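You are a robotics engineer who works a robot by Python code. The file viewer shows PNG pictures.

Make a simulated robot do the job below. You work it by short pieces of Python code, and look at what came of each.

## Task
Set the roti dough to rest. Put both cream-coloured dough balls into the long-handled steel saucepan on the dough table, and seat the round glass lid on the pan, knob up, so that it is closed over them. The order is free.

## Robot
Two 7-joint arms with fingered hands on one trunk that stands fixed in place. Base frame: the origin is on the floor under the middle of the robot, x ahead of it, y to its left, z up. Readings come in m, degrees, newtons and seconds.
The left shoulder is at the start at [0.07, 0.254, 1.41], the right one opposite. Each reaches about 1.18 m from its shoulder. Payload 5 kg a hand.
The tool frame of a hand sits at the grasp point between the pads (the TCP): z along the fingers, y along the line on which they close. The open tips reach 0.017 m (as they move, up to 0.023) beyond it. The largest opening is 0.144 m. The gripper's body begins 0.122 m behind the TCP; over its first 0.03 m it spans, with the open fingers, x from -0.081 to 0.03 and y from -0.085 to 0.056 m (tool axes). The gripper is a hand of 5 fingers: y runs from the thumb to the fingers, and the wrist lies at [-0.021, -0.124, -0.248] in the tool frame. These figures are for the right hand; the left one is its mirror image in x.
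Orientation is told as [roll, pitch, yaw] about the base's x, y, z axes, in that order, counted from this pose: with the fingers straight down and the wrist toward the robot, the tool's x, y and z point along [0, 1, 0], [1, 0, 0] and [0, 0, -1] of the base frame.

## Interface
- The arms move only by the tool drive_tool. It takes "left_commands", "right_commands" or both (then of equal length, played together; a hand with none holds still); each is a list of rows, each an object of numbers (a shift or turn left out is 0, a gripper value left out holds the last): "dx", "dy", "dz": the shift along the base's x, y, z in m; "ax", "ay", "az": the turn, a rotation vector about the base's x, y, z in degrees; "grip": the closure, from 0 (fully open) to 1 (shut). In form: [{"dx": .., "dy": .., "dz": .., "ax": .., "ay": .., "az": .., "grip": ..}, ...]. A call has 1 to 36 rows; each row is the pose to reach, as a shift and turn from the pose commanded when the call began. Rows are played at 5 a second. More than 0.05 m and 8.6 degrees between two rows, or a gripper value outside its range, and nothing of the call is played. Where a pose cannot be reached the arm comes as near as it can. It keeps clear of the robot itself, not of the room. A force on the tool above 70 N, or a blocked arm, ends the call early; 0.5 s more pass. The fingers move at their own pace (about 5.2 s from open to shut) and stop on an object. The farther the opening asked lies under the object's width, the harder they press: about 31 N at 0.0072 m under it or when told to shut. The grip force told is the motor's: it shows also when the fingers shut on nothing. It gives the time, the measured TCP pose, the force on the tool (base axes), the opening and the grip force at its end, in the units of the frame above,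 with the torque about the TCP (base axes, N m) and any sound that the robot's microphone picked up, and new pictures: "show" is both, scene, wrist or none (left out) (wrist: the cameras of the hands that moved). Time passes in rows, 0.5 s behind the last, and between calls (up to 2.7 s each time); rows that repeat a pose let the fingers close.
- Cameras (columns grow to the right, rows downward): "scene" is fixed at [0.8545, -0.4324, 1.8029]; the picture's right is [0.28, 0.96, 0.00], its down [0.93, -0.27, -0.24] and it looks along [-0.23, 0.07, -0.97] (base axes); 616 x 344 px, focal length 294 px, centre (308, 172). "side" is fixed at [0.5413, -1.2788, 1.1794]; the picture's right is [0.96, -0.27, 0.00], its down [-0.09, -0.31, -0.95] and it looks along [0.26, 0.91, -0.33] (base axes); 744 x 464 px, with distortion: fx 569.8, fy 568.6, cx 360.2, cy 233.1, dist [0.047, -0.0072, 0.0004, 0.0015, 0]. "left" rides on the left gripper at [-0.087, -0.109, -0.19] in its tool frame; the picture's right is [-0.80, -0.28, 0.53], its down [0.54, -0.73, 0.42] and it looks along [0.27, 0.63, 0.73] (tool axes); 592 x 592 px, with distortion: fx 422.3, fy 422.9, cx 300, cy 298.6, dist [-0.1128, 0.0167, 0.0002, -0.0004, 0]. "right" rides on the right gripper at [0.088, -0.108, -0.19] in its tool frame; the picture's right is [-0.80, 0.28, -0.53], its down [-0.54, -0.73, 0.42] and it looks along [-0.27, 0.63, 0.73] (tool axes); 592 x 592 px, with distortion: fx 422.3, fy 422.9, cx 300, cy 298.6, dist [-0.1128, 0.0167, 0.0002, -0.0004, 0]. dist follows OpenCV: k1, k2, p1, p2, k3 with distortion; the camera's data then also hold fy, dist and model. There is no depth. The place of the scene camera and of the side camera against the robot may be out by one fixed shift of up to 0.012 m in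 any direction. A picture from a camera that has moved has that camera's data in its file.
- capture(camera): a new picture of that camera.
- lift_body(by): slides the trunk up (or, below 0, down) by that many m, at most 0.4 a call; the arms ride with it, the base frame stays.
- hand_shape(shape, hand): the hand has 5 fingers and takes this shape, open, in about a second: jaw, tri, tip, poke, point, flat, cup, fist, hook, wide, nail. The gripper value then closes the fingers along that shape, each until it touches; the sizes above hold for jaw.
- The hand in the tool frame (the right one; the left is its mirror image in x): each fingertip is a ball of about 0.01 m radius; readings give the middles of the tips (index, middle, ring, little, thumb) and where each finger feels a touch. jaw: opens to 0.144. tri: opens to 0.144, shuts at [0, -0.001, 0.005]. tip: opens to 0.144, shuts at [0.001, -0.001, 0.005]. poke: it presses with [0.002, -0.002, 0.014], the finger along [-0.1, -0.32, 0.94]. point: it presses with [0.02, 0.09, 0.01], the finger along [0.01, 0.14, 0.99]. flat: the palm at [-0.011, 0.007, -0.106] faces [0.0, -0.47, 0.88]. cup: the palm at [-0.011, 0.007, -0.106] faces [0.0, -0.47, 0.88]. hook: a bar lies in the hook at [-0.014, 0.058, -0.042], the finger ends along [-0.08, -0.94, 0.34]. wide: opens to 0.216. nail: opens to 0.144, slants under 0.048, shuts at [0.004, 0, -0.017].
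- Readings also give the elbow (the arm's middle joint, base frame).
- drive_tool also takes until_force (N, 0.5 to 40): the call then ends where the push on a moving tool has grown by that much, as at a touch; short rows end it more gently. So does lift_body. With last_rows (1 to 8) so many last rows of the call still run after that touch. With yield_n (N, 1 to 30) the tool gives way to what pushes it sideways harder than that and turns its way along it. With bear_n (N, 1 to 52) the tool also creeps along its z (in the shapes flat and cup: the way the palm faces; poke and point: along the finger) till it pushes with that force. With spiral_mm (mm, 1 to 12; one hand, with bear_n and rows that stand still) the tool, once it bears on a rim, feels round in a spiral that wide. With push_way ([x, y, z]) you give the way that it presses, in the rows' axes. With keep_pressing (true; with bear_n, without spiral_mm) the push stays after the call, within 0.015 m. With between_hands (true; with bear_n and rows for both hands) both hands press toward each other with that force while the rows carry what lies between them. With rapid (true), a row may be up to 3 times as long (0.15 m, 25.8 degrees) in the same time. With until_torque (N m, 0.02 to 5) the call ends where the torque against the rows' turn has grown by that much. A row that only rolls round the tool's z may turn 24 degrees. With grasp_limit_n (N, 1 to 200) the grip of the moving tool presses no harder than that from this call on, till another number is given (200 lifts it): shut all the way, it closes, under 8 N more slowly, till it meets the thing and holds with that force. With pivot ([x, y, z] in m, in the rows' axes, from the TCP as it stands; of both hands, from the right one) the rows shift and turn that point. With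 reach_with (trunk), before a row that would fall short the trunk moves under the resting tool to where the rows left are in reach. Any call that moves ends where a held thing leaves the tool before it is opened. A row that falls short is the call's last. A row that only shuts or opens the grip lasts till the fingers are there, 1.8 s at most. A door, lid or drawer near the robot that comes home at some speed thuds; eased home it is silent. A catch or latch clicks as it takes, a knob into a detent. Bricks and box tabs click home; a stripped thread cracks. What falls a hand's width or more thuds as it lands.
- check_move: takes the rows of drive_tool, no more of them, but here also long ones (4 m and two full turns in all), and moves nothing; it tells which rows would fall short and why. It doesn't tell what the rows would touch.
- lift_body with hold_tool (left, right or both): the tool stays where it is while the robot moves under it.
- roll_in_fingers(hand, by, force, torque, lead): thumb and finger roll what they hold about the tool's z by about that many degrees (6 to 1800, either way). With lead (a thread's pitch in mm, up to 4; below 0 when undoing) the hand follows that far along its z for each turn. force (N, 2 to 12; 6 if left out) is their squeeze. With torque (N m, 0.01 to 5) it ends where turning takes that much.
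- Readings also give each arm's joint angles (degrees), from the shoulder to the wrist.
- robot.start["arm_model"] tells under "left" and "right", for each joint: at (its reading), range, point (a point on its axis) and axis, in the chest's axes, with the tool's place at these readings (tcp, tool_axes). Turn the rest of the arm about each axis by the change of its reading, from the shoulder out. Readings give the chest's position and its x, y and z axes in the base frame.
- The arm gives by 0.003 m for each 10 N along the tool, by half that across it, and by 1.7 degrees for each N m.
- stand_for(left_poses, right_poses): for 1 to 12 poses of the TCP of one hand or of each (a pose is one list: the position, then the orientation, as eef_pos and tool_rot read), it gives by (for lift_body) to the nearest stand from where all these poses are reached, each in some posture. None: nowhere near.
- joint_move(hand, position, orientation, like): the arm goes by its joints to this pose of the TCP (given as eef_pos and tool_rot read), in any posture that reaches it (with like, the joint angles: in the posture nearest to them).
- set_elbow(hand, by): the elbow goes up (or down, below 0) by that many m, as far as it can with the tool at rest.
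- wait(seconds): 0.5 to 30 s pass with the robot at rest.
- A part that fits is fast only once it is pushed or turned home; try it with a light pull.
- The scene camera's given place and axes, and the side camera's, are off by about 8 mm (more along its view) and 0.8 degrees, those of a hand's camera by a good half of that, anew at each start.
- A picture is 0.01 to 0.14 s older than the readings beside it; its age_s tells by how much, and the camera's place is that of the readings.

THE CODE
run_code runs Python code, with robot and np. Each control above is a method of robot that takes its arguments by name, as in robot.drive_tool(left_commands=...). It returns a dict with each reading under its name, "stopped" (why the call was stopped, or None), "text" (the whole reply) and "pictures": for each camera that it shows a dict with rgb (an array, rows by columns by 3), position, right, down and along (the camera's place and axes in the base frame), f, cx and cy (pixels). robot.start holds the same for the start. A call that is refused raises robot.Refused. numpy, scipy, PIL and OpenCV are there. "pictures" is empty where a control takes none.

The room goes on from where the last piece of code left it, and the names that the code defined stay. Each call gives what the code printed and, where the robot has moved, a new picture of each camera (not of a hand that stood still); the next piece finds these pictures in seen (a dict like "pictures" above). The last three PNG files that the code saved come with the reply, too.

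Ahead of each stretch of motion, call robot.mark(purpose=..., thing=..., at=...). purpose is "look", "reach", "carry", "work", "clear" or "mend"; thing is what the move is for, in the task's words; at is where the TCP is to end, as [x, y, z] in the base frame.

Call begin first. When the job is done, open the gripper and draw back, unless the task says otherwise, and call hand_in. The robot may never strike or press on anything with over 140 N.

Request:
begin()

```text
The code runs in /workdir/runs/start0.
clock: 0.0
left_eef_pos: [0.597, -0.0658, 1.0798]
left_tool_rot: [0.0, 0.2, 0.1]
left_wrist_force: [0.2, 0.3, -0.2]
left_moment: [-0.03, 0.02, -0.03]
left_width: 0.1436
left_grip_force: 0.0
left_shape: jaw
left_fingertips: [[-0.0091, 0.0808, 0.0053], [0.0161, 0.0821, 0.0061], [0.0391, 0.083, -0.0001], [0.061, 0.0804, -0.0268], [0.0003, -0.083, 0.0031]]
left_joint angles: [25.2, -6.3, -39.1, 121.3, -13.5, -115.2, 32.0]
left_elbow: [0.2916, 0.1794, 1.0026]
right_eef_pos: [0.5031, -0.697, 1.1303]
right_tool_rot: [0.0, 0.1, 0.0]
right_wrist_force: [-0.8, -0.9, 1.2]
right_moment: [-0.01, -0.02, -0.01]
right_width: 0.1438
right_grip_force: 0.0
right_shape: jaw
right_fingertips: [[0.0088, 0.081, 0.0053], [-0.0165, 0.0824, 0.0064], [-0.0386, 0.0833, 0.0001], [-0.0614, 0.0798, -0.0258], [0.0001, -0.0833, 0.0027]]
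right_joint angles: [-26.0, 57.1, 49.9, 113.8, 69.7, -80.7, -2.5]
right_elbow: [-0.0103, -0.6617, 1.1909]
trunk travel left (down, up): [-0.508, 0.432]
chest position: [0.0051, -0.0044, 1.4106]
chest axes: [[1.0, -0.0002, -0.0034], [0.0002, 1.0, 0.0034], [0.0034, -0.0034, 1.0]]
at 0 s; pictures: scene, right, left, side
```

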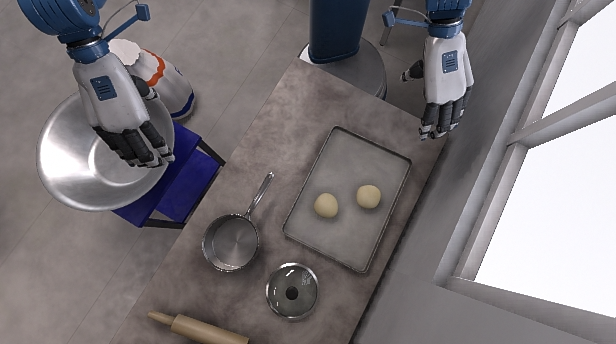

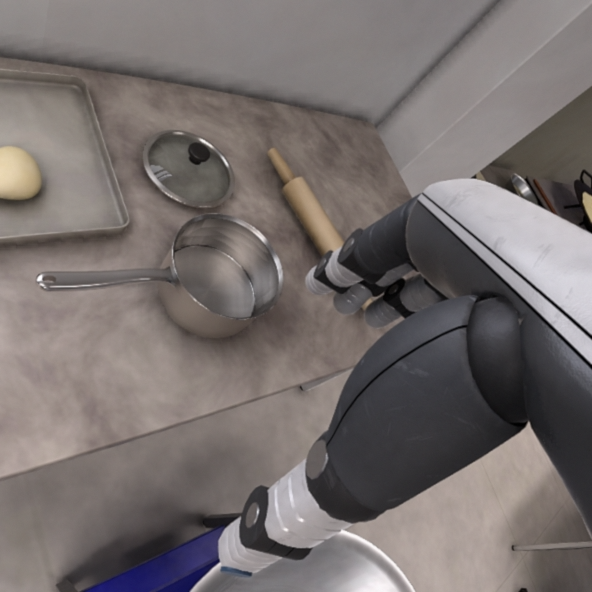

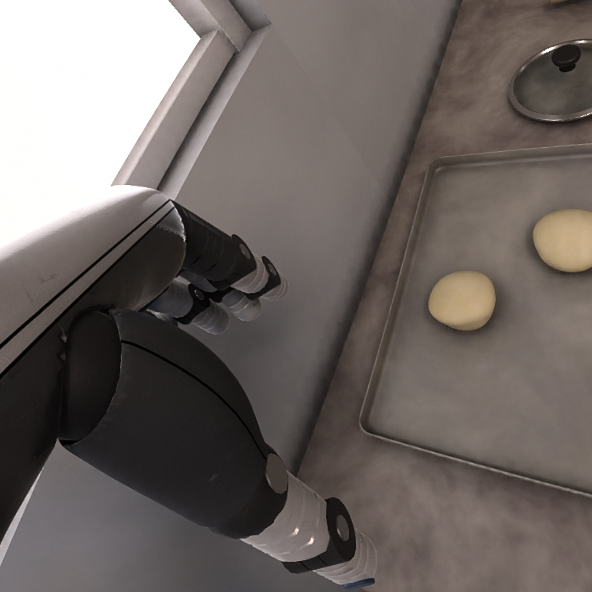

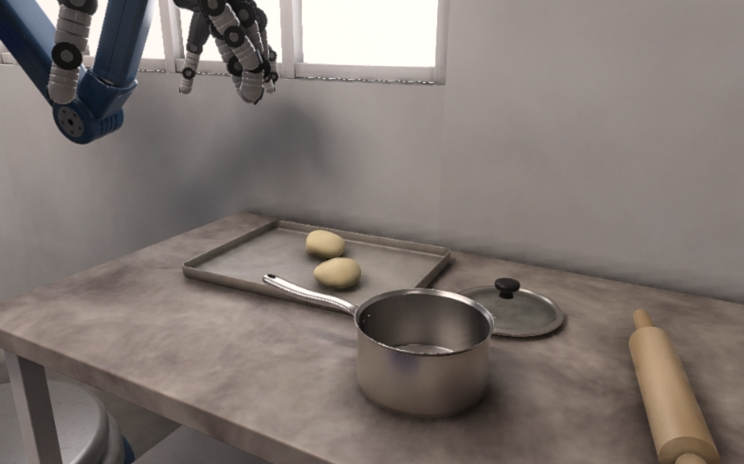

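```python
import cv2, json
from PIL import Image
S=robot.start
print(S.keys())
for k,p in S['pictures'].items():
    print(k,{a:(b if a!='rgb' else b.shape) for a,b in p.items()})
    Image.fromarray(p['rgb']).save(f's0_{k}.png')
print(S['arm_model'])
def crop(p,box,s,name):
    im=Image.fromarray(p['rgb']).crop(box); im=im.resize((im.width*s,im.height*s),Image.BICUBIC); im.save(name)
P0=S['pictures']
crop(P0['scene'],(180,110,430,340),5,'c_scene.png')
crop(P0['side'],(240,200,600,430),4,'c_side.png')
crop(P0['right'],(0,100,320,360),4,'c_right.png')
```

```text
dict_keys(['stopped', 'text', 'clock', 'left_eef_pos', 'left_tool_rot', 'left_wrist_force', 'left_moment', 'left_width', 'left_grip_force', 'left_shape', 'left_fingertips', 'left_joint angles', 'left_elbow', 'right_eef_pos', 'right_tool_rot', 'right_wrist_force', 'right_moment', 'right_width', 'right_grip_force', 'right_shape', 'right_fingertips', 'right_joint angles', 'right_elbow', 'trunk travel left (down, up)', 'chest position', 'chest axes', 'pictures', 'arm_model'])
scene {'position': array([ 0.8545, -0.4324,  1.8029]), 'right': array([0.2786, 0.9604, 0.    ]), 'down': array([ 0.9328, -0.2706, -0.2381]), 'along': array([-0.2286,  0.0663, -0.9712]), 'f': 294.0, 'cx': 308.0, 'cy': 172.0, 'age_s': 0.043, 'rgb': (344, 616, 3)}
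right {'position': array([ 0.3958, -0.6084,  1.3202]), 'right': array([ 0.2845, -0.7957,  0.5348]), 'down': array([-0.7261, -0.543 , -0.4217]), 'along': array([ 0.626 , -0.2683, -0.7322]), 'f': 422.3, 'cx': 300.0, 'cy': 298.6, 'fy': 422.9, 'dist': array([-0.1128,  0.0167,  0.0002, -0.0004,  0.    ]), 'model': 'radial', 'age_s': 0.038, 'rgb': (592, 592, 3)}
left {'position': array([ 0.4907, -0.1538,  1.2697]), 'right': array([-0.285, -0.796, -0.534]), 'down': array([-0.7259,  0.543 , -0.4221]), 'along': array([ 0.6259,  0.2673, -0.7326]), 'f': 422.3, 'cx': 300.0, 'cy': 298.6, 'fy': 422.9, 'dist': array([-0.1128,  0.0167,  0.0002, -0.0004,  0.    ]), 'model': 'radial', 'age_s': 0.023, 'rgb': (592, 592, 3)}
side {'position': array([ 0.5413, -1.2788,  1.1794]), 'right': array([ 0.9621, -0.2727,  0.    ]), 'down': array([-0.0889, -0.3138, -0.9453]), 'along': array([ 0.2578,  0.9095, -0.3262]), 'f': 569.8, 'cx': 360.2, 'cy': 233.1, 'fy': 568.6, 'dist': array([ 0.047 , -0.0072,  0.0004,  0.0015,  0.    ]), 'model': 'radial', 'age_s': 0.023, 'rgb': (464, 744, 3)}
{'left': {'at': [25.19, -6.28, -39.05, 121.34, -13.53, -115.17, 32.01], 'range': [[-66.0, 170.0], [-23.0, 147.0], [-147.0, 147.0], [2.0, 144.0], [-164.0, 164.0], [-115.0, 115.0], [-172.0, 172.0]], 'point': [[0.0652, 0.1765, 0.0001], [0.0652, 0.2585, -0.0002], [0.125, 0.2427, -0.1262], [0.2883, 0.1839, -0.4063], [0.3621, 0.1034, -0.3146], [0.4656, -0.0362, -0.0777], [0.4989, -0.0365, -0.1215]], 'axis': [[0.0, -1.0, 0.0034], [0.9034, 0.0014, 0.4287], [-0.4262, 0.1124, 0.8976], [-0.6056, -0.7726, -0.1908], [-0.3523, 0.4753, -0.8062], [-0.4219, -0.8496, -0.3165], [-0.6062, 0.0048, 0.7953]], 'slides': [False, False, False, False, False, False, False], 'tcp': [0.5912, -0.059, -0.3251], 'tool_axes': [[0.0004, 1.0, -0.0057], [1.0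, -0.0004, 0.0055], [0.0055, -0.0057, -1.0]]}, 'right': {'at': [-26.03, 57.08, 49.94, 113.83, 69.72, -80.75, -2.47], 'range': [[-66.0, 170.0], [-23.0, 147.0], [-147.0, 147.0], [2.0, 144.0], [-164.0, 164.0], [-115.0, 115.0], [-172.0, 172.0]], 'point': [[0.0652, -0.1669, 0.0012], [0.0652, -0.249, 0.0015], [0.0319, -0.367, -0.0668], [-0.0154, -0.6572, -0.2155], [0.111, -0.6956, -0.1619], [0.37, -0.7073, -0.0238], [0.4034, -0.7076, -0.0676]], 'axis': [[0.0, -1.0, 0.0034], [-0.9, 0.0015, 0.4358], [-0.2369, -0.8411, -0.4863], [-0.4534, -0.3469, 0.821], [0.8817, -0.0397, 0.4702], [-0.0348, -0.9992, -0.0192], [0.6062, -0.0058, -0.7953]], 'slides': [False, False, False, False, False, False, False], 'tcp': [0.4957, -0.6878, -0.2715], 'tool_axes': [[0.0004, 1.0, -0.007], [1.0, -0.0004, 0.0055], [0.0055, -0.007, -1.0]]}}
at 0 s; pictures: c_scene.png, c_side.png, c_right.png
```

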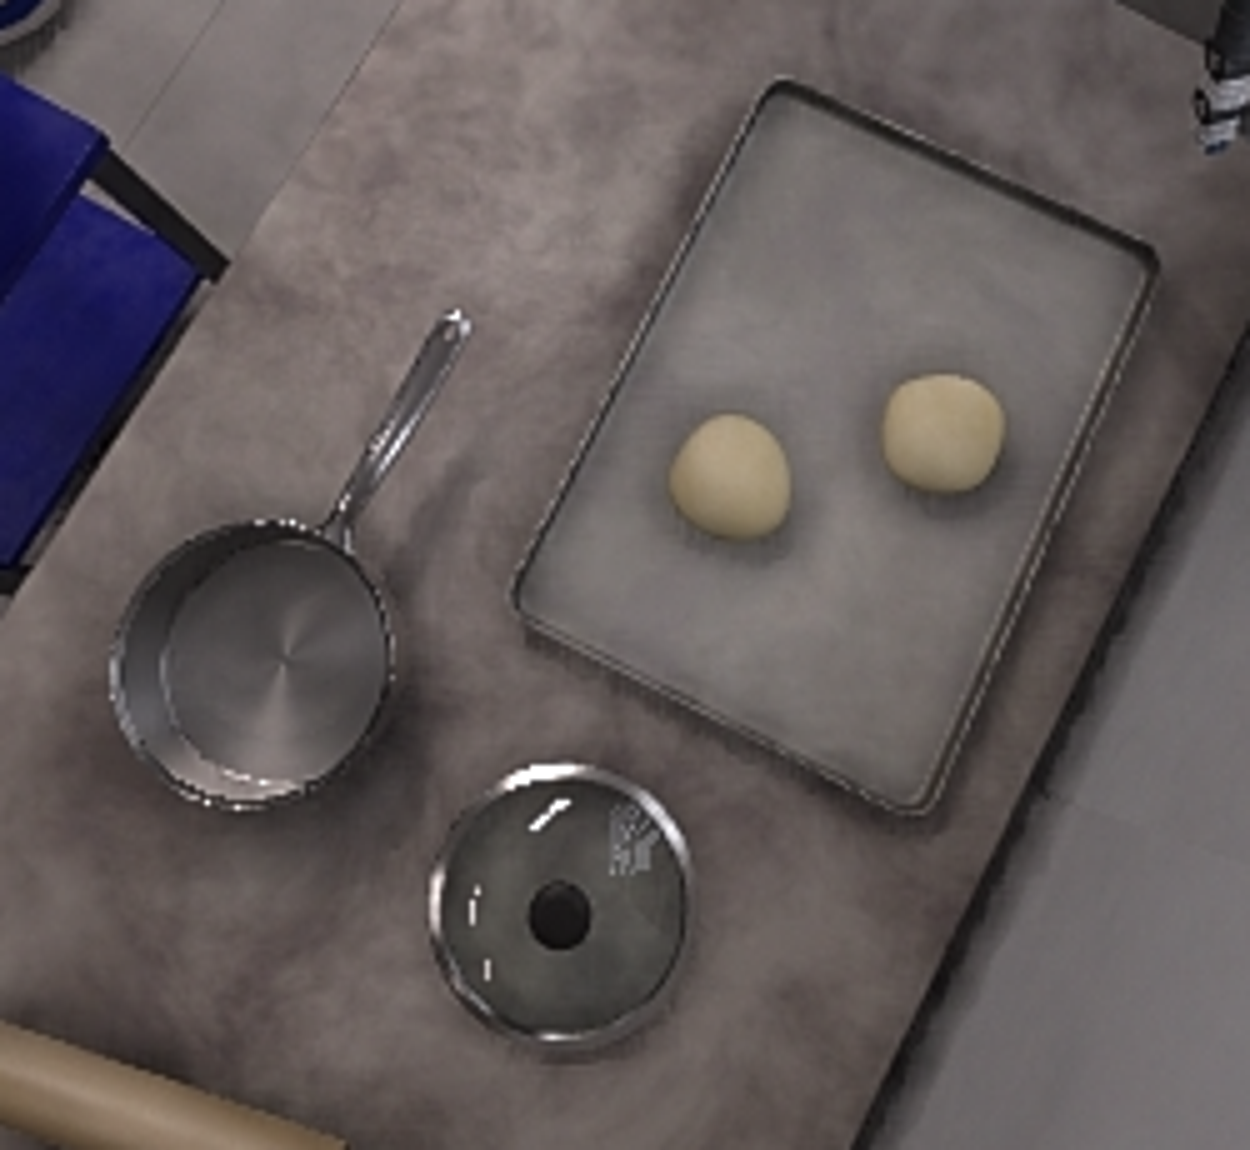

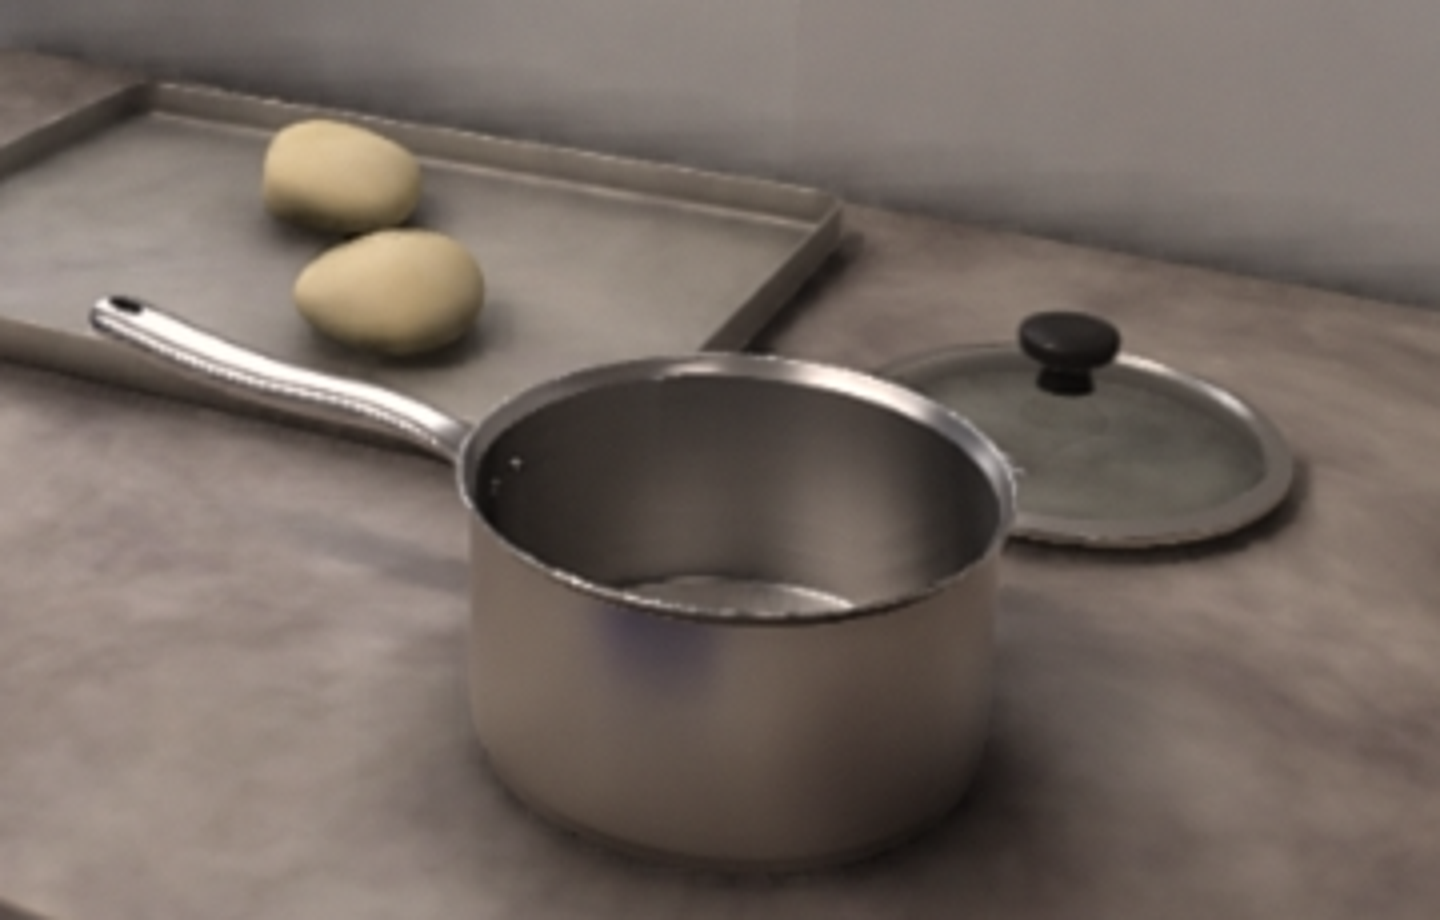

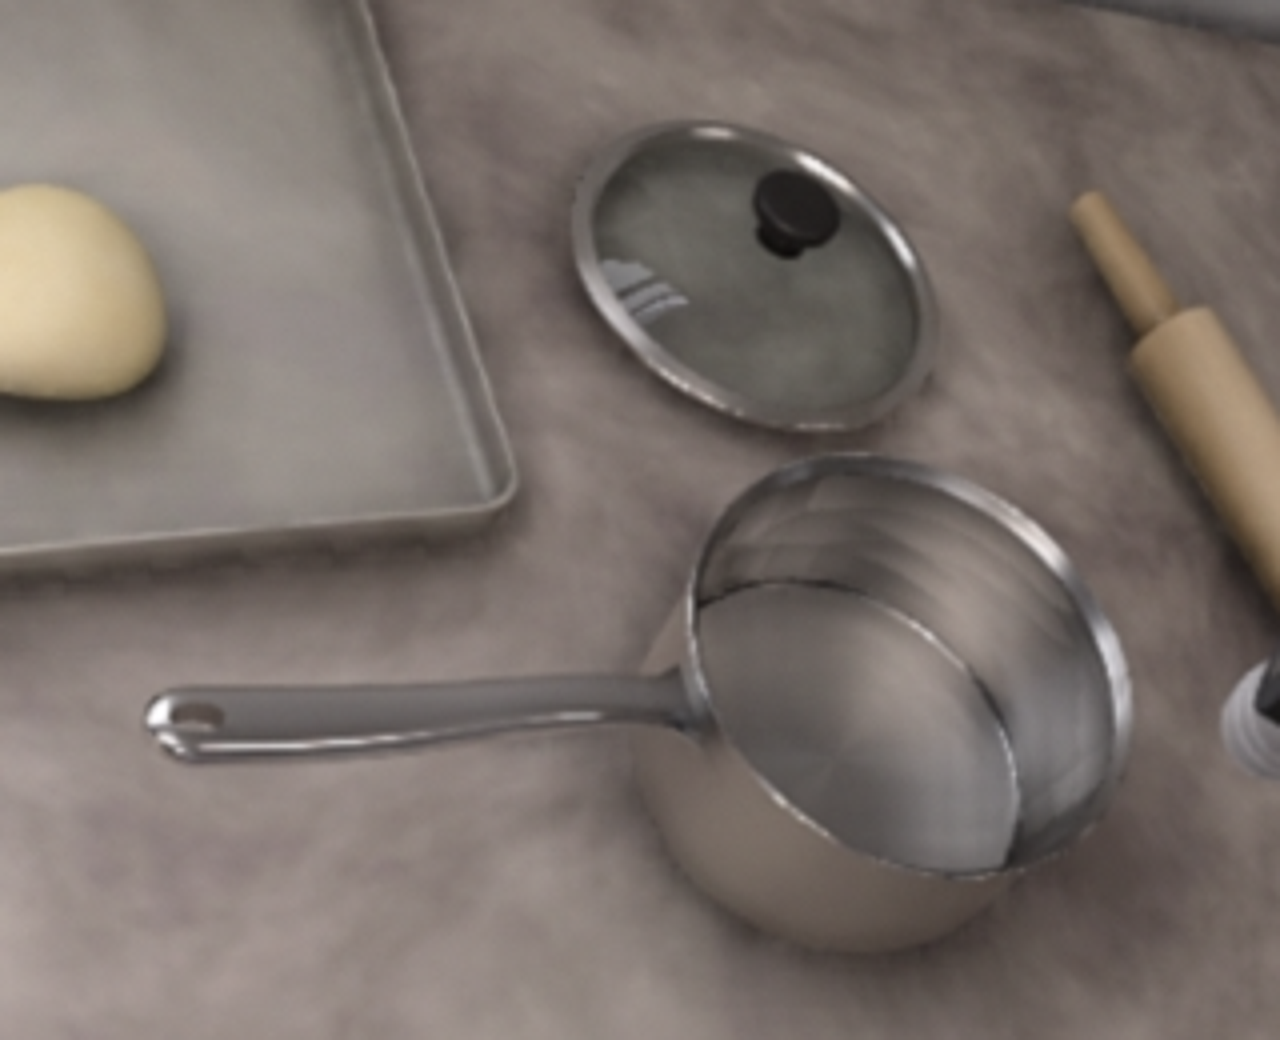

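```python
from scipy.optimize import least_squares
from scipy.spatial.transform import Rotation as Rot
np.set_printoptions(precision=4,suppress=True,linewidth=150)
def KD(p):
    return np.array([[p['f'],0,p['cx']],[0,p.get('fy',p['f']),p['cy']],[0,0,1.]]), np.array(p.get('dist',np.zeros(5)),float)
def RC(p):
    M=np.array([p['right'],p['down'],p['along']],float); u,s,v=np.linalg.svd(M); return u@v
def ray(p,uv):
    K,D=KD(p); n=cv2.undistortPoints(np.array(uv,float).reshape(-1,1,2),K,D).reshape(-1,2)
    d=np.c_[n,np.ones(len(n))]@RC(p); d/=np.linalg.norm(d,axis=1)[:,None]
    return d[0] if np.ndim(uv)==1 else d
def proj(p,X):
    X=np.array(X,float); Xc=(X.reshape(-1,3)-p['position'])@RC(p).T
    K,D=KD(p); uv=cv2.projectPoints(Xc,np.zeros(3),np.zeros(3),K,D)[0].reshape(-1,2)
    return uv[0] if X.ndim==1 else uv
def onz(p,uv,z):
    d=ray(p,uv); t=(z-p['position'][2])/d[...,2]; return p['position']+d*np.array(t)[...,None]
def tri(obs):
    A=np.zeros((3,3));b=np.zeros(3)
    for p,uv in obs:
        d=ray(p,uv);M=np.eye(3)-np.outer(d,d);A+=M;b+=M@p['position']
    X=np.linalg.solve(A,b)
    return X,[np.round(proj(p,X)-uv,1) for p,uv in obs]
sc=lambda x,y:(180+(x+.5)/5-.5,110+(y+.5)/5-.5)
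sd=lambda x,y:(240+(x+.5)/4-.5,200+(y+.5)/4-.5)
rt=lambda x,y:(0+(x+.5)/4-.5,100+(y+.5)/4-.5)
crop(P0['left'],(340,20,592,340),4,'c_left.png')
lf=lambda x,y:(340+(x+.5)/4-.5,20+(y+.5)/4-.5)
O={'ballA':{'scene':sc(731,477),'side':sd(391,291)},
'ballB':{'scene':sc(943,432),'side':sd(341,177),'left':(462,300)},
'knob':{'scene':sc(560,915),'side':sd(1069,335),'right':rt(797,206),'left':(566,54)},
'hole':{'scene':sc(453,331),'side':sd(125,304),'right':rt(197,716)},
'tray1':{'scene':sc(516,606),'right':rt(511,500)},
'tray2':{'scene':sc(922,813),'side':sd(838,196),'left':(435,159)},
'tray3':{'scene':sc(1157,254),'side':sd(146,84),'left':(361,428)},
'tray4':{'scene':sc(775,77),'side':(183,266)}}
for k,o in O.items(): print(k,*tri([(P0[c],uv) for c,uv in o.items()]))
crop(P0['side'],(0,0,372,340),4,'c_side2.png')
crop(P0['scene'],(60,0,500,200),3,'c_scene2.png')
```

```text
ballA [ 0.7539 -0.3383  0.7723] [array([0., 3.]), array([-5.6, -0.7])]
ballB [ 0.7646 -0.1796  0.769 ] [array([1.3, 2.5]), array([-5.3,  0.3]), array([ 1.9, -2.6])]
knob [ 0.996  -0.5202  0.7951] [array([2.4, 3.1]), array([-5.1,  1.6]), array([-0.2, -0. ]), array([ 6. , -3.7])]
hole [ 0.6165 -0.4939  0.8469] [array([0.1, 2.9]), array([-6.6, -1.1]), array([-0. , -0.4])]
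tray1 [ 0.7889 -0.5058  0.7757] [array([-0.7,  0.5]), array([-1.9, -0.6])]
tray2 [ 1.004  -0.2758  0.7667] [array([1.5, 2.6]), array([-4.9,  1.2]), array([ 2.4, -2.5])]
tray3 [0.6854 0.0126 0.7689] [array([1.3, 2.8]), array([-6.4, -0.2]), array([ 1.1, -3.8])]
tray4 [ 0.4792 -0.2176  0.7711] [array([0.5, 3.6]), array([-7.3, -2. ])]
at 0 s; pictures: c_left.png, c_side2.png, c_scene2.png
```

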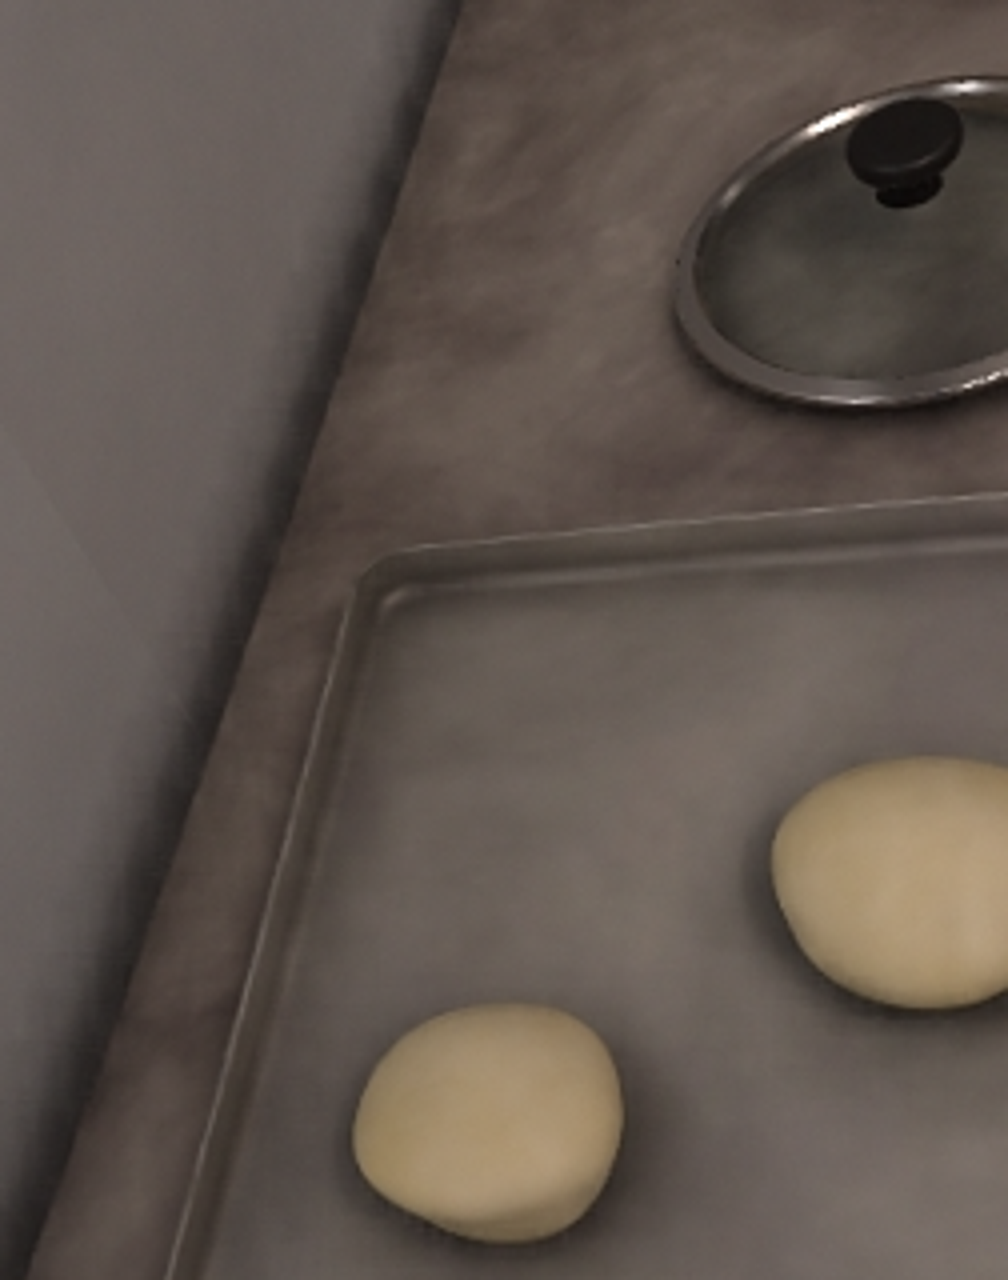

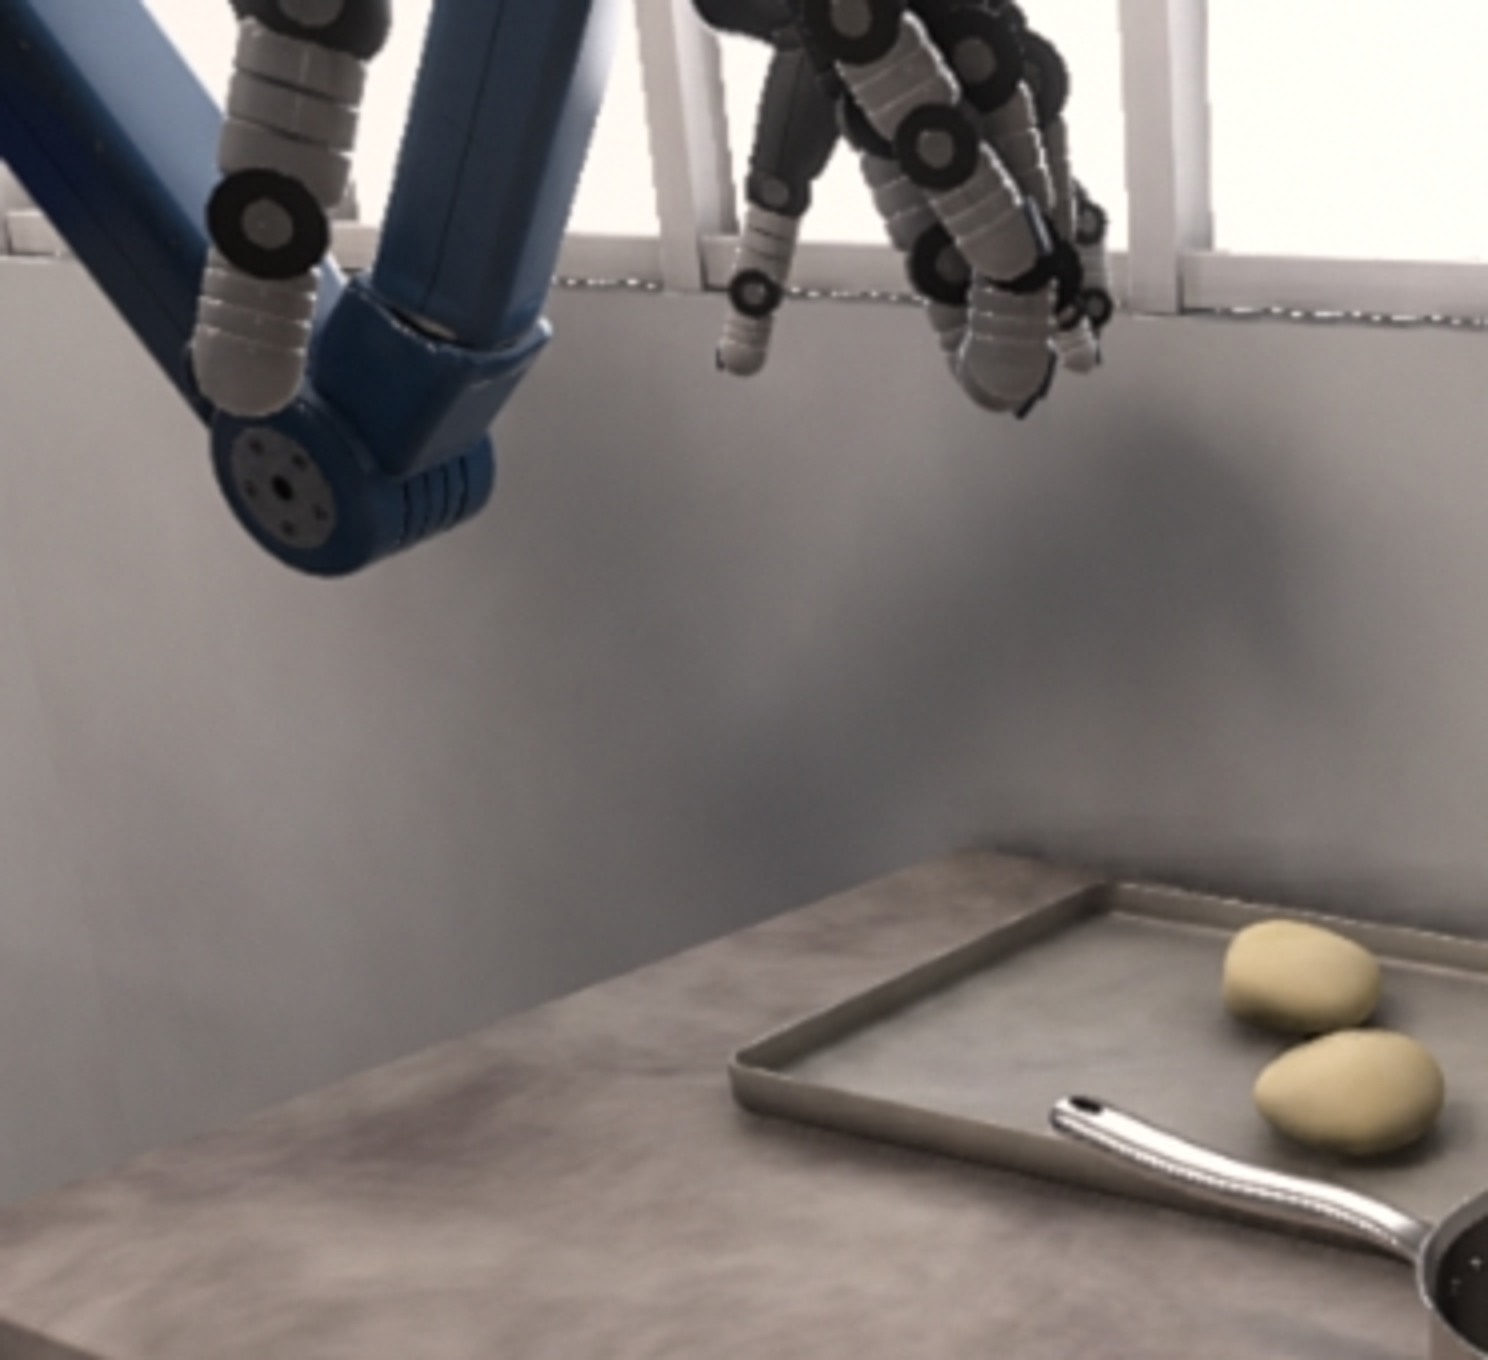

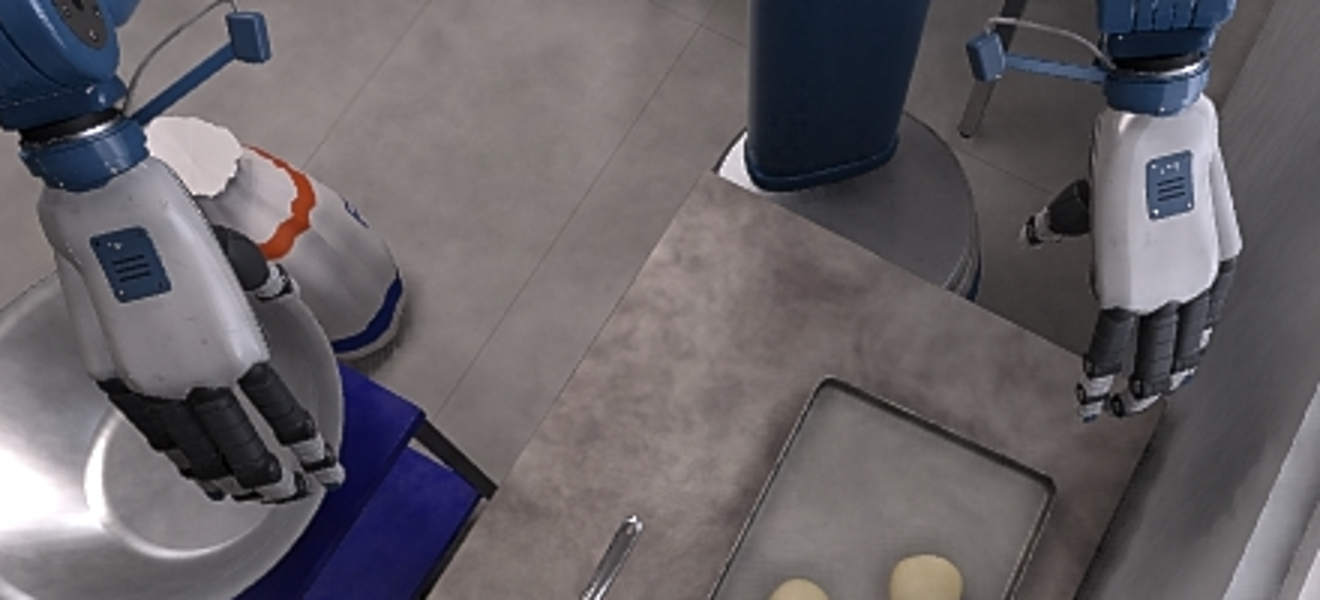

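```python
R0=np.array([[0,1,0],[1,0,0],[0,0,-1.]]).T
def RT(rot): return Rot.from_euler('xyz',rot,degrees=True).as_matrix()@R0
def rotof(R): return Rot.from_matrix(R@R0.T).as_euler('xyz',degrees=True)
def tipsW(r,h): return np.array(r[h+'_eef_pos'])+np.array(r[h+'_fingertips'])@RT(r[h+'_tool_rot']).T
def adj(p,e):
    R=RC(p); q=dict(p); q['position']=p['position']+e[:3]@R
    R2=Rot.from_rotvec(e[3:]).as_matrix()@R
    q['right'],q['down'],q['along']=R2; return q
s2=lambda x,y:((x+.5)/4-.5,(y+.5)/4-.5)
c2=lambda x,y:(60+(x+.5)/3-.5,(y+.5)/3-.5)
CAMS=['scene','side','right','left']
known=[('side',P0['side'],tipsW(S,'right')[4],s2(248,363),1.0),('side',P0['side'],tipsW(S,'left')[4],s2(742,353),1.0),
('scene',P0['scene'],tipsW(S,'left')[4],c2(1031,233),1.5),('scene',P0['scene'],tipsW(S,'left')[0],c2(1090,405),1.5),('scene',P0['scene'],tipsW(S,'right')[0],c2(330,475),1.5),('scene',P0['scene'],tipsW(S,'right')[4],c2(285,288),2)]
pts={k:[(c,P0[c],uv,1.0) for c,uv in o.items()] for k,o in O.items()}
pts['tray4'][1]=('side',P0['side'],s2(731,1063),1.5)
circ={'pan':[('scene',P0['scene'],[sc(*a) for a in [(109,680),(125,605),(175,548),(260,518),(365,570),(396,660),(370,740),(300,797),(230,809),(150,770)]]),
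 ('side',P0['side'],[sd(*a) for a in [(457,475),(490,415),(580,371),(710,352),(850,370),(960,420),(1018,500),(985,565),(900,607),(770,624),(640,609),(530,565),(475,515)]]),
 ('right',P0['right'],[rt(*a) for a in [(685,620),(705,535),(760,475),(860,452),(970,481),(1065,555),(1120,650),(1130,740),(1090,830),(1020,872),(960,880),(870,862),(780,810),(715,725)]])],
'lid':[('scene',P0['scene'],[sc(*a) for a in [(428,905),(455,820),(555,762),(650,800),(693,900),(665,995),(560,1049),(465,1000)]]),
 ('side',P0['side'],[sd(*a) for a in [(900,362),(980,343),(1160,362),(1250,405),(1295,470),(1265,515),(1190,541),(1110,547),(1030,540)]]),
 ('right',P0['right'],[rt(*a) for a in [(572,220),(600,155),(700,120),(810,153),(895,225),(938,330),(910,400),(820,432),(730,415),(640,360),(590,290)]]),
 ('left',P0['left'],[lf(*a) for a in [(675,290),(700,210),(780,135),(880,90),(980,76),(700,350),(770,395),(870,409),(980,388)]])]}
PX={k:tri([(p,uv) for c,p,uv,s in o])[0] for k,o in pts.items()}
CX={'pan':np.array([.79,-.68,.85,.09]),'lid':np.array([.99,-.52,.76,.09])}
E={c:np.zeros(6) for c in CAMS}
def bundle():
    global E
    pk=list(pts);ck=list(circ)
    for k in pk:
        if k not in PX: PX[k]=tri([(p,uv) for c,p,uv,s in pts[k]])[0]
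    def unpack(x):
        e={c:x[6*i:6*i+6] for i,c in enumerate(CAMS)}; o=24
        X={k:x[o+3*i:o+3*i+3] for i,k in enumerate(pk)}; o+=3*len(pk)
        C={k:x[o+4*i:o+4*i+4] for i,k in enumerate(ck)}
        return e,X,C
    def res(x,verb=False):
        e,X,C=unpack(x); r=[]
        for c in CAMS:
            r+=list(e[c]/(np.array([.008,.008,.01,.009,.009,.009]) if c in('scene','side') else np.array([.003,.003,.004,.005,.005,.005])))
        for c,p,Xk,uv,s in known:
            d=proj(adj(p,e[c]),Xk)-uv; r+=list(d/s)
            if verb: print('known',c,d.round(1))
        for k in pk:
            for c,p,uv,s in pts[k]:
                d=proj(adj(p,e[c]),X[k])-uv; r+=list(d/s)
                if verb: print(k,c,d.round(1))
        for k in ck:
            t=np.linspace(0,2*np.pi,361); cc=C[k]; W=np.c_[cc[0]+cc[3]*np.cos(t),cc[1]+cc[3]*np.sin(t),cc[2]+0*t]
            for c,p,uvs in circ[k]:
                q=proj(adj(p,e[c]),W); dd=[]
                for uv in uvs:
                    i=np.argmin((((q[:-1]+q[1:])/2-uv)**2).sum(1)); tg=q[i+1]-q[i]; tg/=np.linalg.norm(tg); v=uv-q[i]; dd.append(tg[0]*v[1]-tg[1]*v[0])
                r+=list(np.array(dd)/.8)
                if verb: print(k,c,np.round(dd,1))
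        zs=[X[f'tray{i}'][2] for i in (1,2,3,4)]; r+=list((zs-np.mean(zs))/.001)
        return np.array(r)
    x0=np.concatenate([E[c] for c in CAMS]+[PX[k] for k in pk]+[CX[k] for k in ck])
    s=least_squares(res,x0,x_scale=.01,loss='soft_l1',f_scale=1.5); e,X,C=unpack(s.x); res(s.x,True)
    E=e;PX.update(X);CX.update(C)
    sg=np.sqrt(np.diag(np.linalg.inv(s.jac.T@s.jac))); _,sX,sC=unpack(sg)
    for c in CAMS: print(c,E[c][:3],np.degrees(E[c][3:]))
    for k in pk: print(k,X[k],sX[k])
    for k in ck: print(k,C[k],sC[k])
bundle()
```

```text
known side [-0.   0.4]
known side [ 0.1 -1.1]
known scene [-0.2  0.9]
known scene [-1.9  0.1]
known scene [ 0.2 -0.6]
known scene [-0.2  0.2]
ballA scene [ 0.  -0.1]
ballA side [0.1 0. ]
ballB scene [-0.6 -0.2]
ballB side [ 0.2 -0.1]
ballB left [-0.1  0.1]
knob scene [ 0.1 -0.3]
knob side [ 0.  -0.1]
knob right [0.2 0.3]
knob left [-0.2 -0.1]
hole scene [-0.4 -0.7]
hole side [0.4 0.1]
hole right [-0.1 -0. ]
tray1 scene [-1.3 -0.4]
tray1 right [-0.1 -0.6]
tray2 scene [-1.3 -0.1]
tray2 side [0.4 0.5]
tray2 left [-0.5  0.5]
tray3 scene [0.4 0.3]
tray3 side [-1.  -0.2]
tray3 left [ 0.  -0.4]
tray4 scene [-0.   0.2]
tray4 side [-0.2 -0.2]
pan scene [ 0.4  0.3 -0.2  0.  -0.3  0.2  0.2 -0.1  0.1  0. ]
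pan side [ 0.  -0.1  0.2  1.   0.7 -0.4 -0.6 -0.   0.5  0.6  0.4 -0.5 -1.1]
pan right [-0.  -0.4  0.1 -0.   0.1  0.1 -0.  -0.2 -0.1 -0.1 -0.1  0.1  0.8  0.1]
lid scene [ 0.   0.2  0.1 -0.9 -1.3 -0.9 -0.5 -0.9]
lid side [-0.   0.7  0.8  0.  -0.2  0.1  0.2  0.5  0.8]
lid right [-0.7 -0.4  0.6  0.2 -0.4 -0.5 -0.4 -0.2  0.   0.1 -0.9]
lid left [ 0.   0.4  0.7  0.8  0.  -0.1  0.6  1.   0.4]
scene [0.0013 0.0011 0.013 ] [ 0.7057 -0.1538  0.5256]
side [-0.0033  0.0028 -0.0034] [ 0.3015  0.3813 -0.018 ]
right [-0.0001  0.0001 -0.0022] [0.2292 0.1074 0.2296]
left [ 0.0026 -0.0021  0.0009] [ 0.0082 -0.4478 -0.2969]
ballA [ 0.7548 -0.3331  0.7594] [0.0028 0.0042 0.0041]
ballB [ 0.764 -0.182  0.761] [0.0027 0.0031 0.0038]
knob [ 0.9961 -0.5198  0.7893] [0.0039 0.0026 0.0036]
hole [ 0.6171 -0.4915  0.8358] [0.002  0.0025 0.0029]
tray1 [ 0.7978 -0.5049  0.7587] [0.0034 0.0027 0.0037]
tray2 [ 1.0035 -0.278   0.7593] [0.0039 0.0031 0.0037]
tray3 [0.6846 0.0127 0.7587] [0.0026 0.0041 0.0037]
tray4 [ 0.4777 -0.2167  0.7589] [0.0028 0.0045 0.0037]
pan [ 0.7916 -0.6654  0.8285  0.09  ] [0.0027 0.0022 0.0028 0.0006]
lid [ 0.9973 -0.5202  0.7434  0.0907] [0.0038 0.0024 0.0037 0.0007]
at 0 s; pictures: none, as the robot has not moved
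```

```python
A0={c:adj(P0[c],E[c]) for c in CAMS}
def ballcont(p,uv,rad,up=6):
    x0,y0=int(max(uv[0]-rad,0)),int(max(uv[1]-rad,0)); im=p['rgb'][y0:int(uv[1]+rad),x0:int(uv[0]+rad)].astype(np.float32)
    im=cv2.resize(im,None,fx=up,fy=up,interpolation=cv2.INTER_CUBIC)
    s=(im[...,0]+im[...,1]-2*im[...,2])/(im.sum(2)+15); s=cv2.GaussianBlur(s,(0,0),3)
    c=(int((uv[1]-y0+.5)*up),int((uv[0]-x0+.5)*up)); th=.6*s[c]+.4*np.median(s[0]) if False else (s[c]*.6+np.percentile(s,20)*.4)
    n,l=cv2.connectedComponents((s>th).astype(np.uint8)); m=(l==l[c]).astype(np.uint8)
    ct=max(cv2.findContours(m,cv2.RETR_EXTERNAL,cv2.CHAIN_APPROX_NONE)[0],key=len)[:,0]
    return (ct+.5)/up-.5+[x0,y0]
OUT={}
for b in('ballA','ballB'):
    ct=ballcont(P0['scene'],proj(A0['scene'],PX[b]),20); W=onz(A0['scene'],ct,PX[b][2]); OUT[b]=W
    print(b,W.mean(0),[(a,round(float(np.ptp(W[:,:2]@[np.cos(np.radians(a)),np.sin(np.radians(a))])),4)) for a in range(-90,90,15)])
# pan base circle
base=[('side',[sd(*a) for a in [(490,765),(560,825),(650,860),(750,872),(850,858),(930,820),(975,760)]])]
for z in(.73,.735,.74):
    W=onz(A0['side'],base[0][1],z); print(z,np.linalg.norm(W[:,:2]-CX['pan'][:2],axis=1))
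for uv in [sd(471,560),sd(473,700),sd(998,600),sd(988,700)]:
    d=ray(A0['side'],uv)[:2];d/=np.linalg.norm(d);v=CX['pan'][:2]-A0['side']['position'][:2];print('wall r',d[0]*v[1]-d[1]*v[0])
for z in(.735,.74,.745):
    for c,u in(('right',[rt(*a) for a in[(705,605),(790,580),(900,612),(985,695),(1018,790)]]),('side',[sd(640,583),sd(720,576),sd(830,594)]),('scene',[sc(163,670),sc(190,590),sc(190,750),sc(270,783)])):
        print('inner floor',z,c,np.linalg.norm(onz(A0[c],u,z)[:,:2]-CX['pan'][:2],axis=1))
print('table corners',onz(A0['scene'],[c2(708,171),(447,136),(350,343),(112,343)],.735),onz(A0['side'],[s2(975,850),(743,303)],.735))
print('ball A top/bot',[ (lambda d:(A0['side']['position']+d*((PX['ballA']-A0['side']['position'])@d)))(ray(A0['side'],u)) for u in(sd(400,229),sd(400,356))])
def toolplane(p,uv,r,h,x):
    R=RT(r[h+'_tool_rot']);o=(p['position']-r[h+'_eef_pos'])@R;d=ray(p,uv)@R;return o+d*(x-o[0])/d[0]
for n,uv,h,x in[('lit PIP',(849,14),'right',-.061),('lit DIP',(936,146),'right',-.061),('ring PIP',(972,55),'right',-.039),('th IP',(267,221),'right',-.01),('Lth MP',(768,190),'left',-.01),('Lth IP',(755,291),'left',-.01),('L?',(1087,218),'left',.005),('L??',(1068,312),'left',-.02)]:
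    print(n,toolplane(A0['side'],s2(*uv),S,h,x))
for nm,ps in {'lid':[[.997,-.52,.785,0,0,-16]],'pan60':[[.76,-.645,.765,0,0,60]],'pan-120':[[.825,-.685,.765,0,0,-120]],'pan-30':[[.8,-.63,.765,0,0,-30]],'B':[[.764,-.182,.76,0,0,30]]}.items():
    print(nm,robot.stand_for(right_poses=ps)['text'])
```

```text
ballA [ 0.7574 -0.3336  0.7594] [(-90, 0.0882), (-75, 0.0882), (-60, 0.0875), (-45, 0.0881), (-30, 0.0898), (-15, 0.0902), (0, 0.0912), (15, 0.0913), (30, 0.0902), (45, 0.0887), (60, 0.0883), (75, 0.087)]
ballB [ 0.7659 -0.1817  0.761 ] [(-90, 0.0933), (-75, 0.0947), (-60, 0.0944), (-45, 0.0918), (-30, 0.0881), (-15, 0.0861), (0, 0.0879), (15, 0.0894), (30, 0.0907), (45, 0.0897), (60, 0.0888), (75, 0.0904)]
0.73 [0.0814 0.0758 0.0733 0.0726 0.0729 0.076  0.0822]
0.735 [0.0833 0.0806 0.0796 0.0791 0.0785 0.0792 0.082 ]
0.74 [0.0857 0.0857 0.086  0.0857 0.0842 0.0829 0.0825]
wall r -0.08558243119067907
wall r -0.08515555491873944
wall r 0.08540814285304346
wall r 0.08469269075608324
inner floor 0.735 right [0.0844 0.0879 0.0889 0.0882 0.0875]
inner floor 0.735 side [0.093  0.0955 0.0948]
inner floor 0.735 scene [0.0862 0.0856 0.0876 0.0825]
inner floor 0.74 right [0.0829 0.0848 0.0848 0.0843 0.0847]
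inner floor 0.74 side [0.085  0.0869 0.0868]
inner floor 0.74 scene [0.0847 0.0842 0.0864 0.082 ]
inner floor 0.745 right [0.0815 0.0819 0.0807 0.0804 0.082 ]
inner floor 0.745 side [0.0771 0.0783 0.079 ]
inner floor 0.745 scene [0.0831 0.0829 0.0851 0.0815]
table corners [[ 0.1433 -0.2779  0.735 ]
 [ 0.6258  0.1872  0.735 ]
 [ 1.2042 -0.3825  0.735 ]
 [ 0.9945 -1.1242  0.735 ]] [[ 0.6222  0.1791  0.735 ]
 [ 1.4038 -0.5909  0.735 ]]
ball A top/bot [array([ 0.7616, -0.3238,  0.786 ]), array([ 0.7554, -0.3462,  0.7321])]
lit PIP [-0.061   0.052  -0.0703]
lit DIP [-0.061   0.0675 -0.0449]
ring PIP [-0.039   0.0781 -0.0634]
th IP [-0.01   -0.0725 -0.0283]
Lth MP [-0.01   -0.0635 -0.0713]
Lth IP [-0.01   -0.0742 -0.0248]
L? [ 0.005   0.0905 -0.0575]
L?? [-0.02    0.0754 -0.0136]
lid by: -0.3
pan60 by: -0.3
pan-120 by: None
pan-30 by: -0.2
B by: 0.0
at 0 s; pictures: scene, side
```

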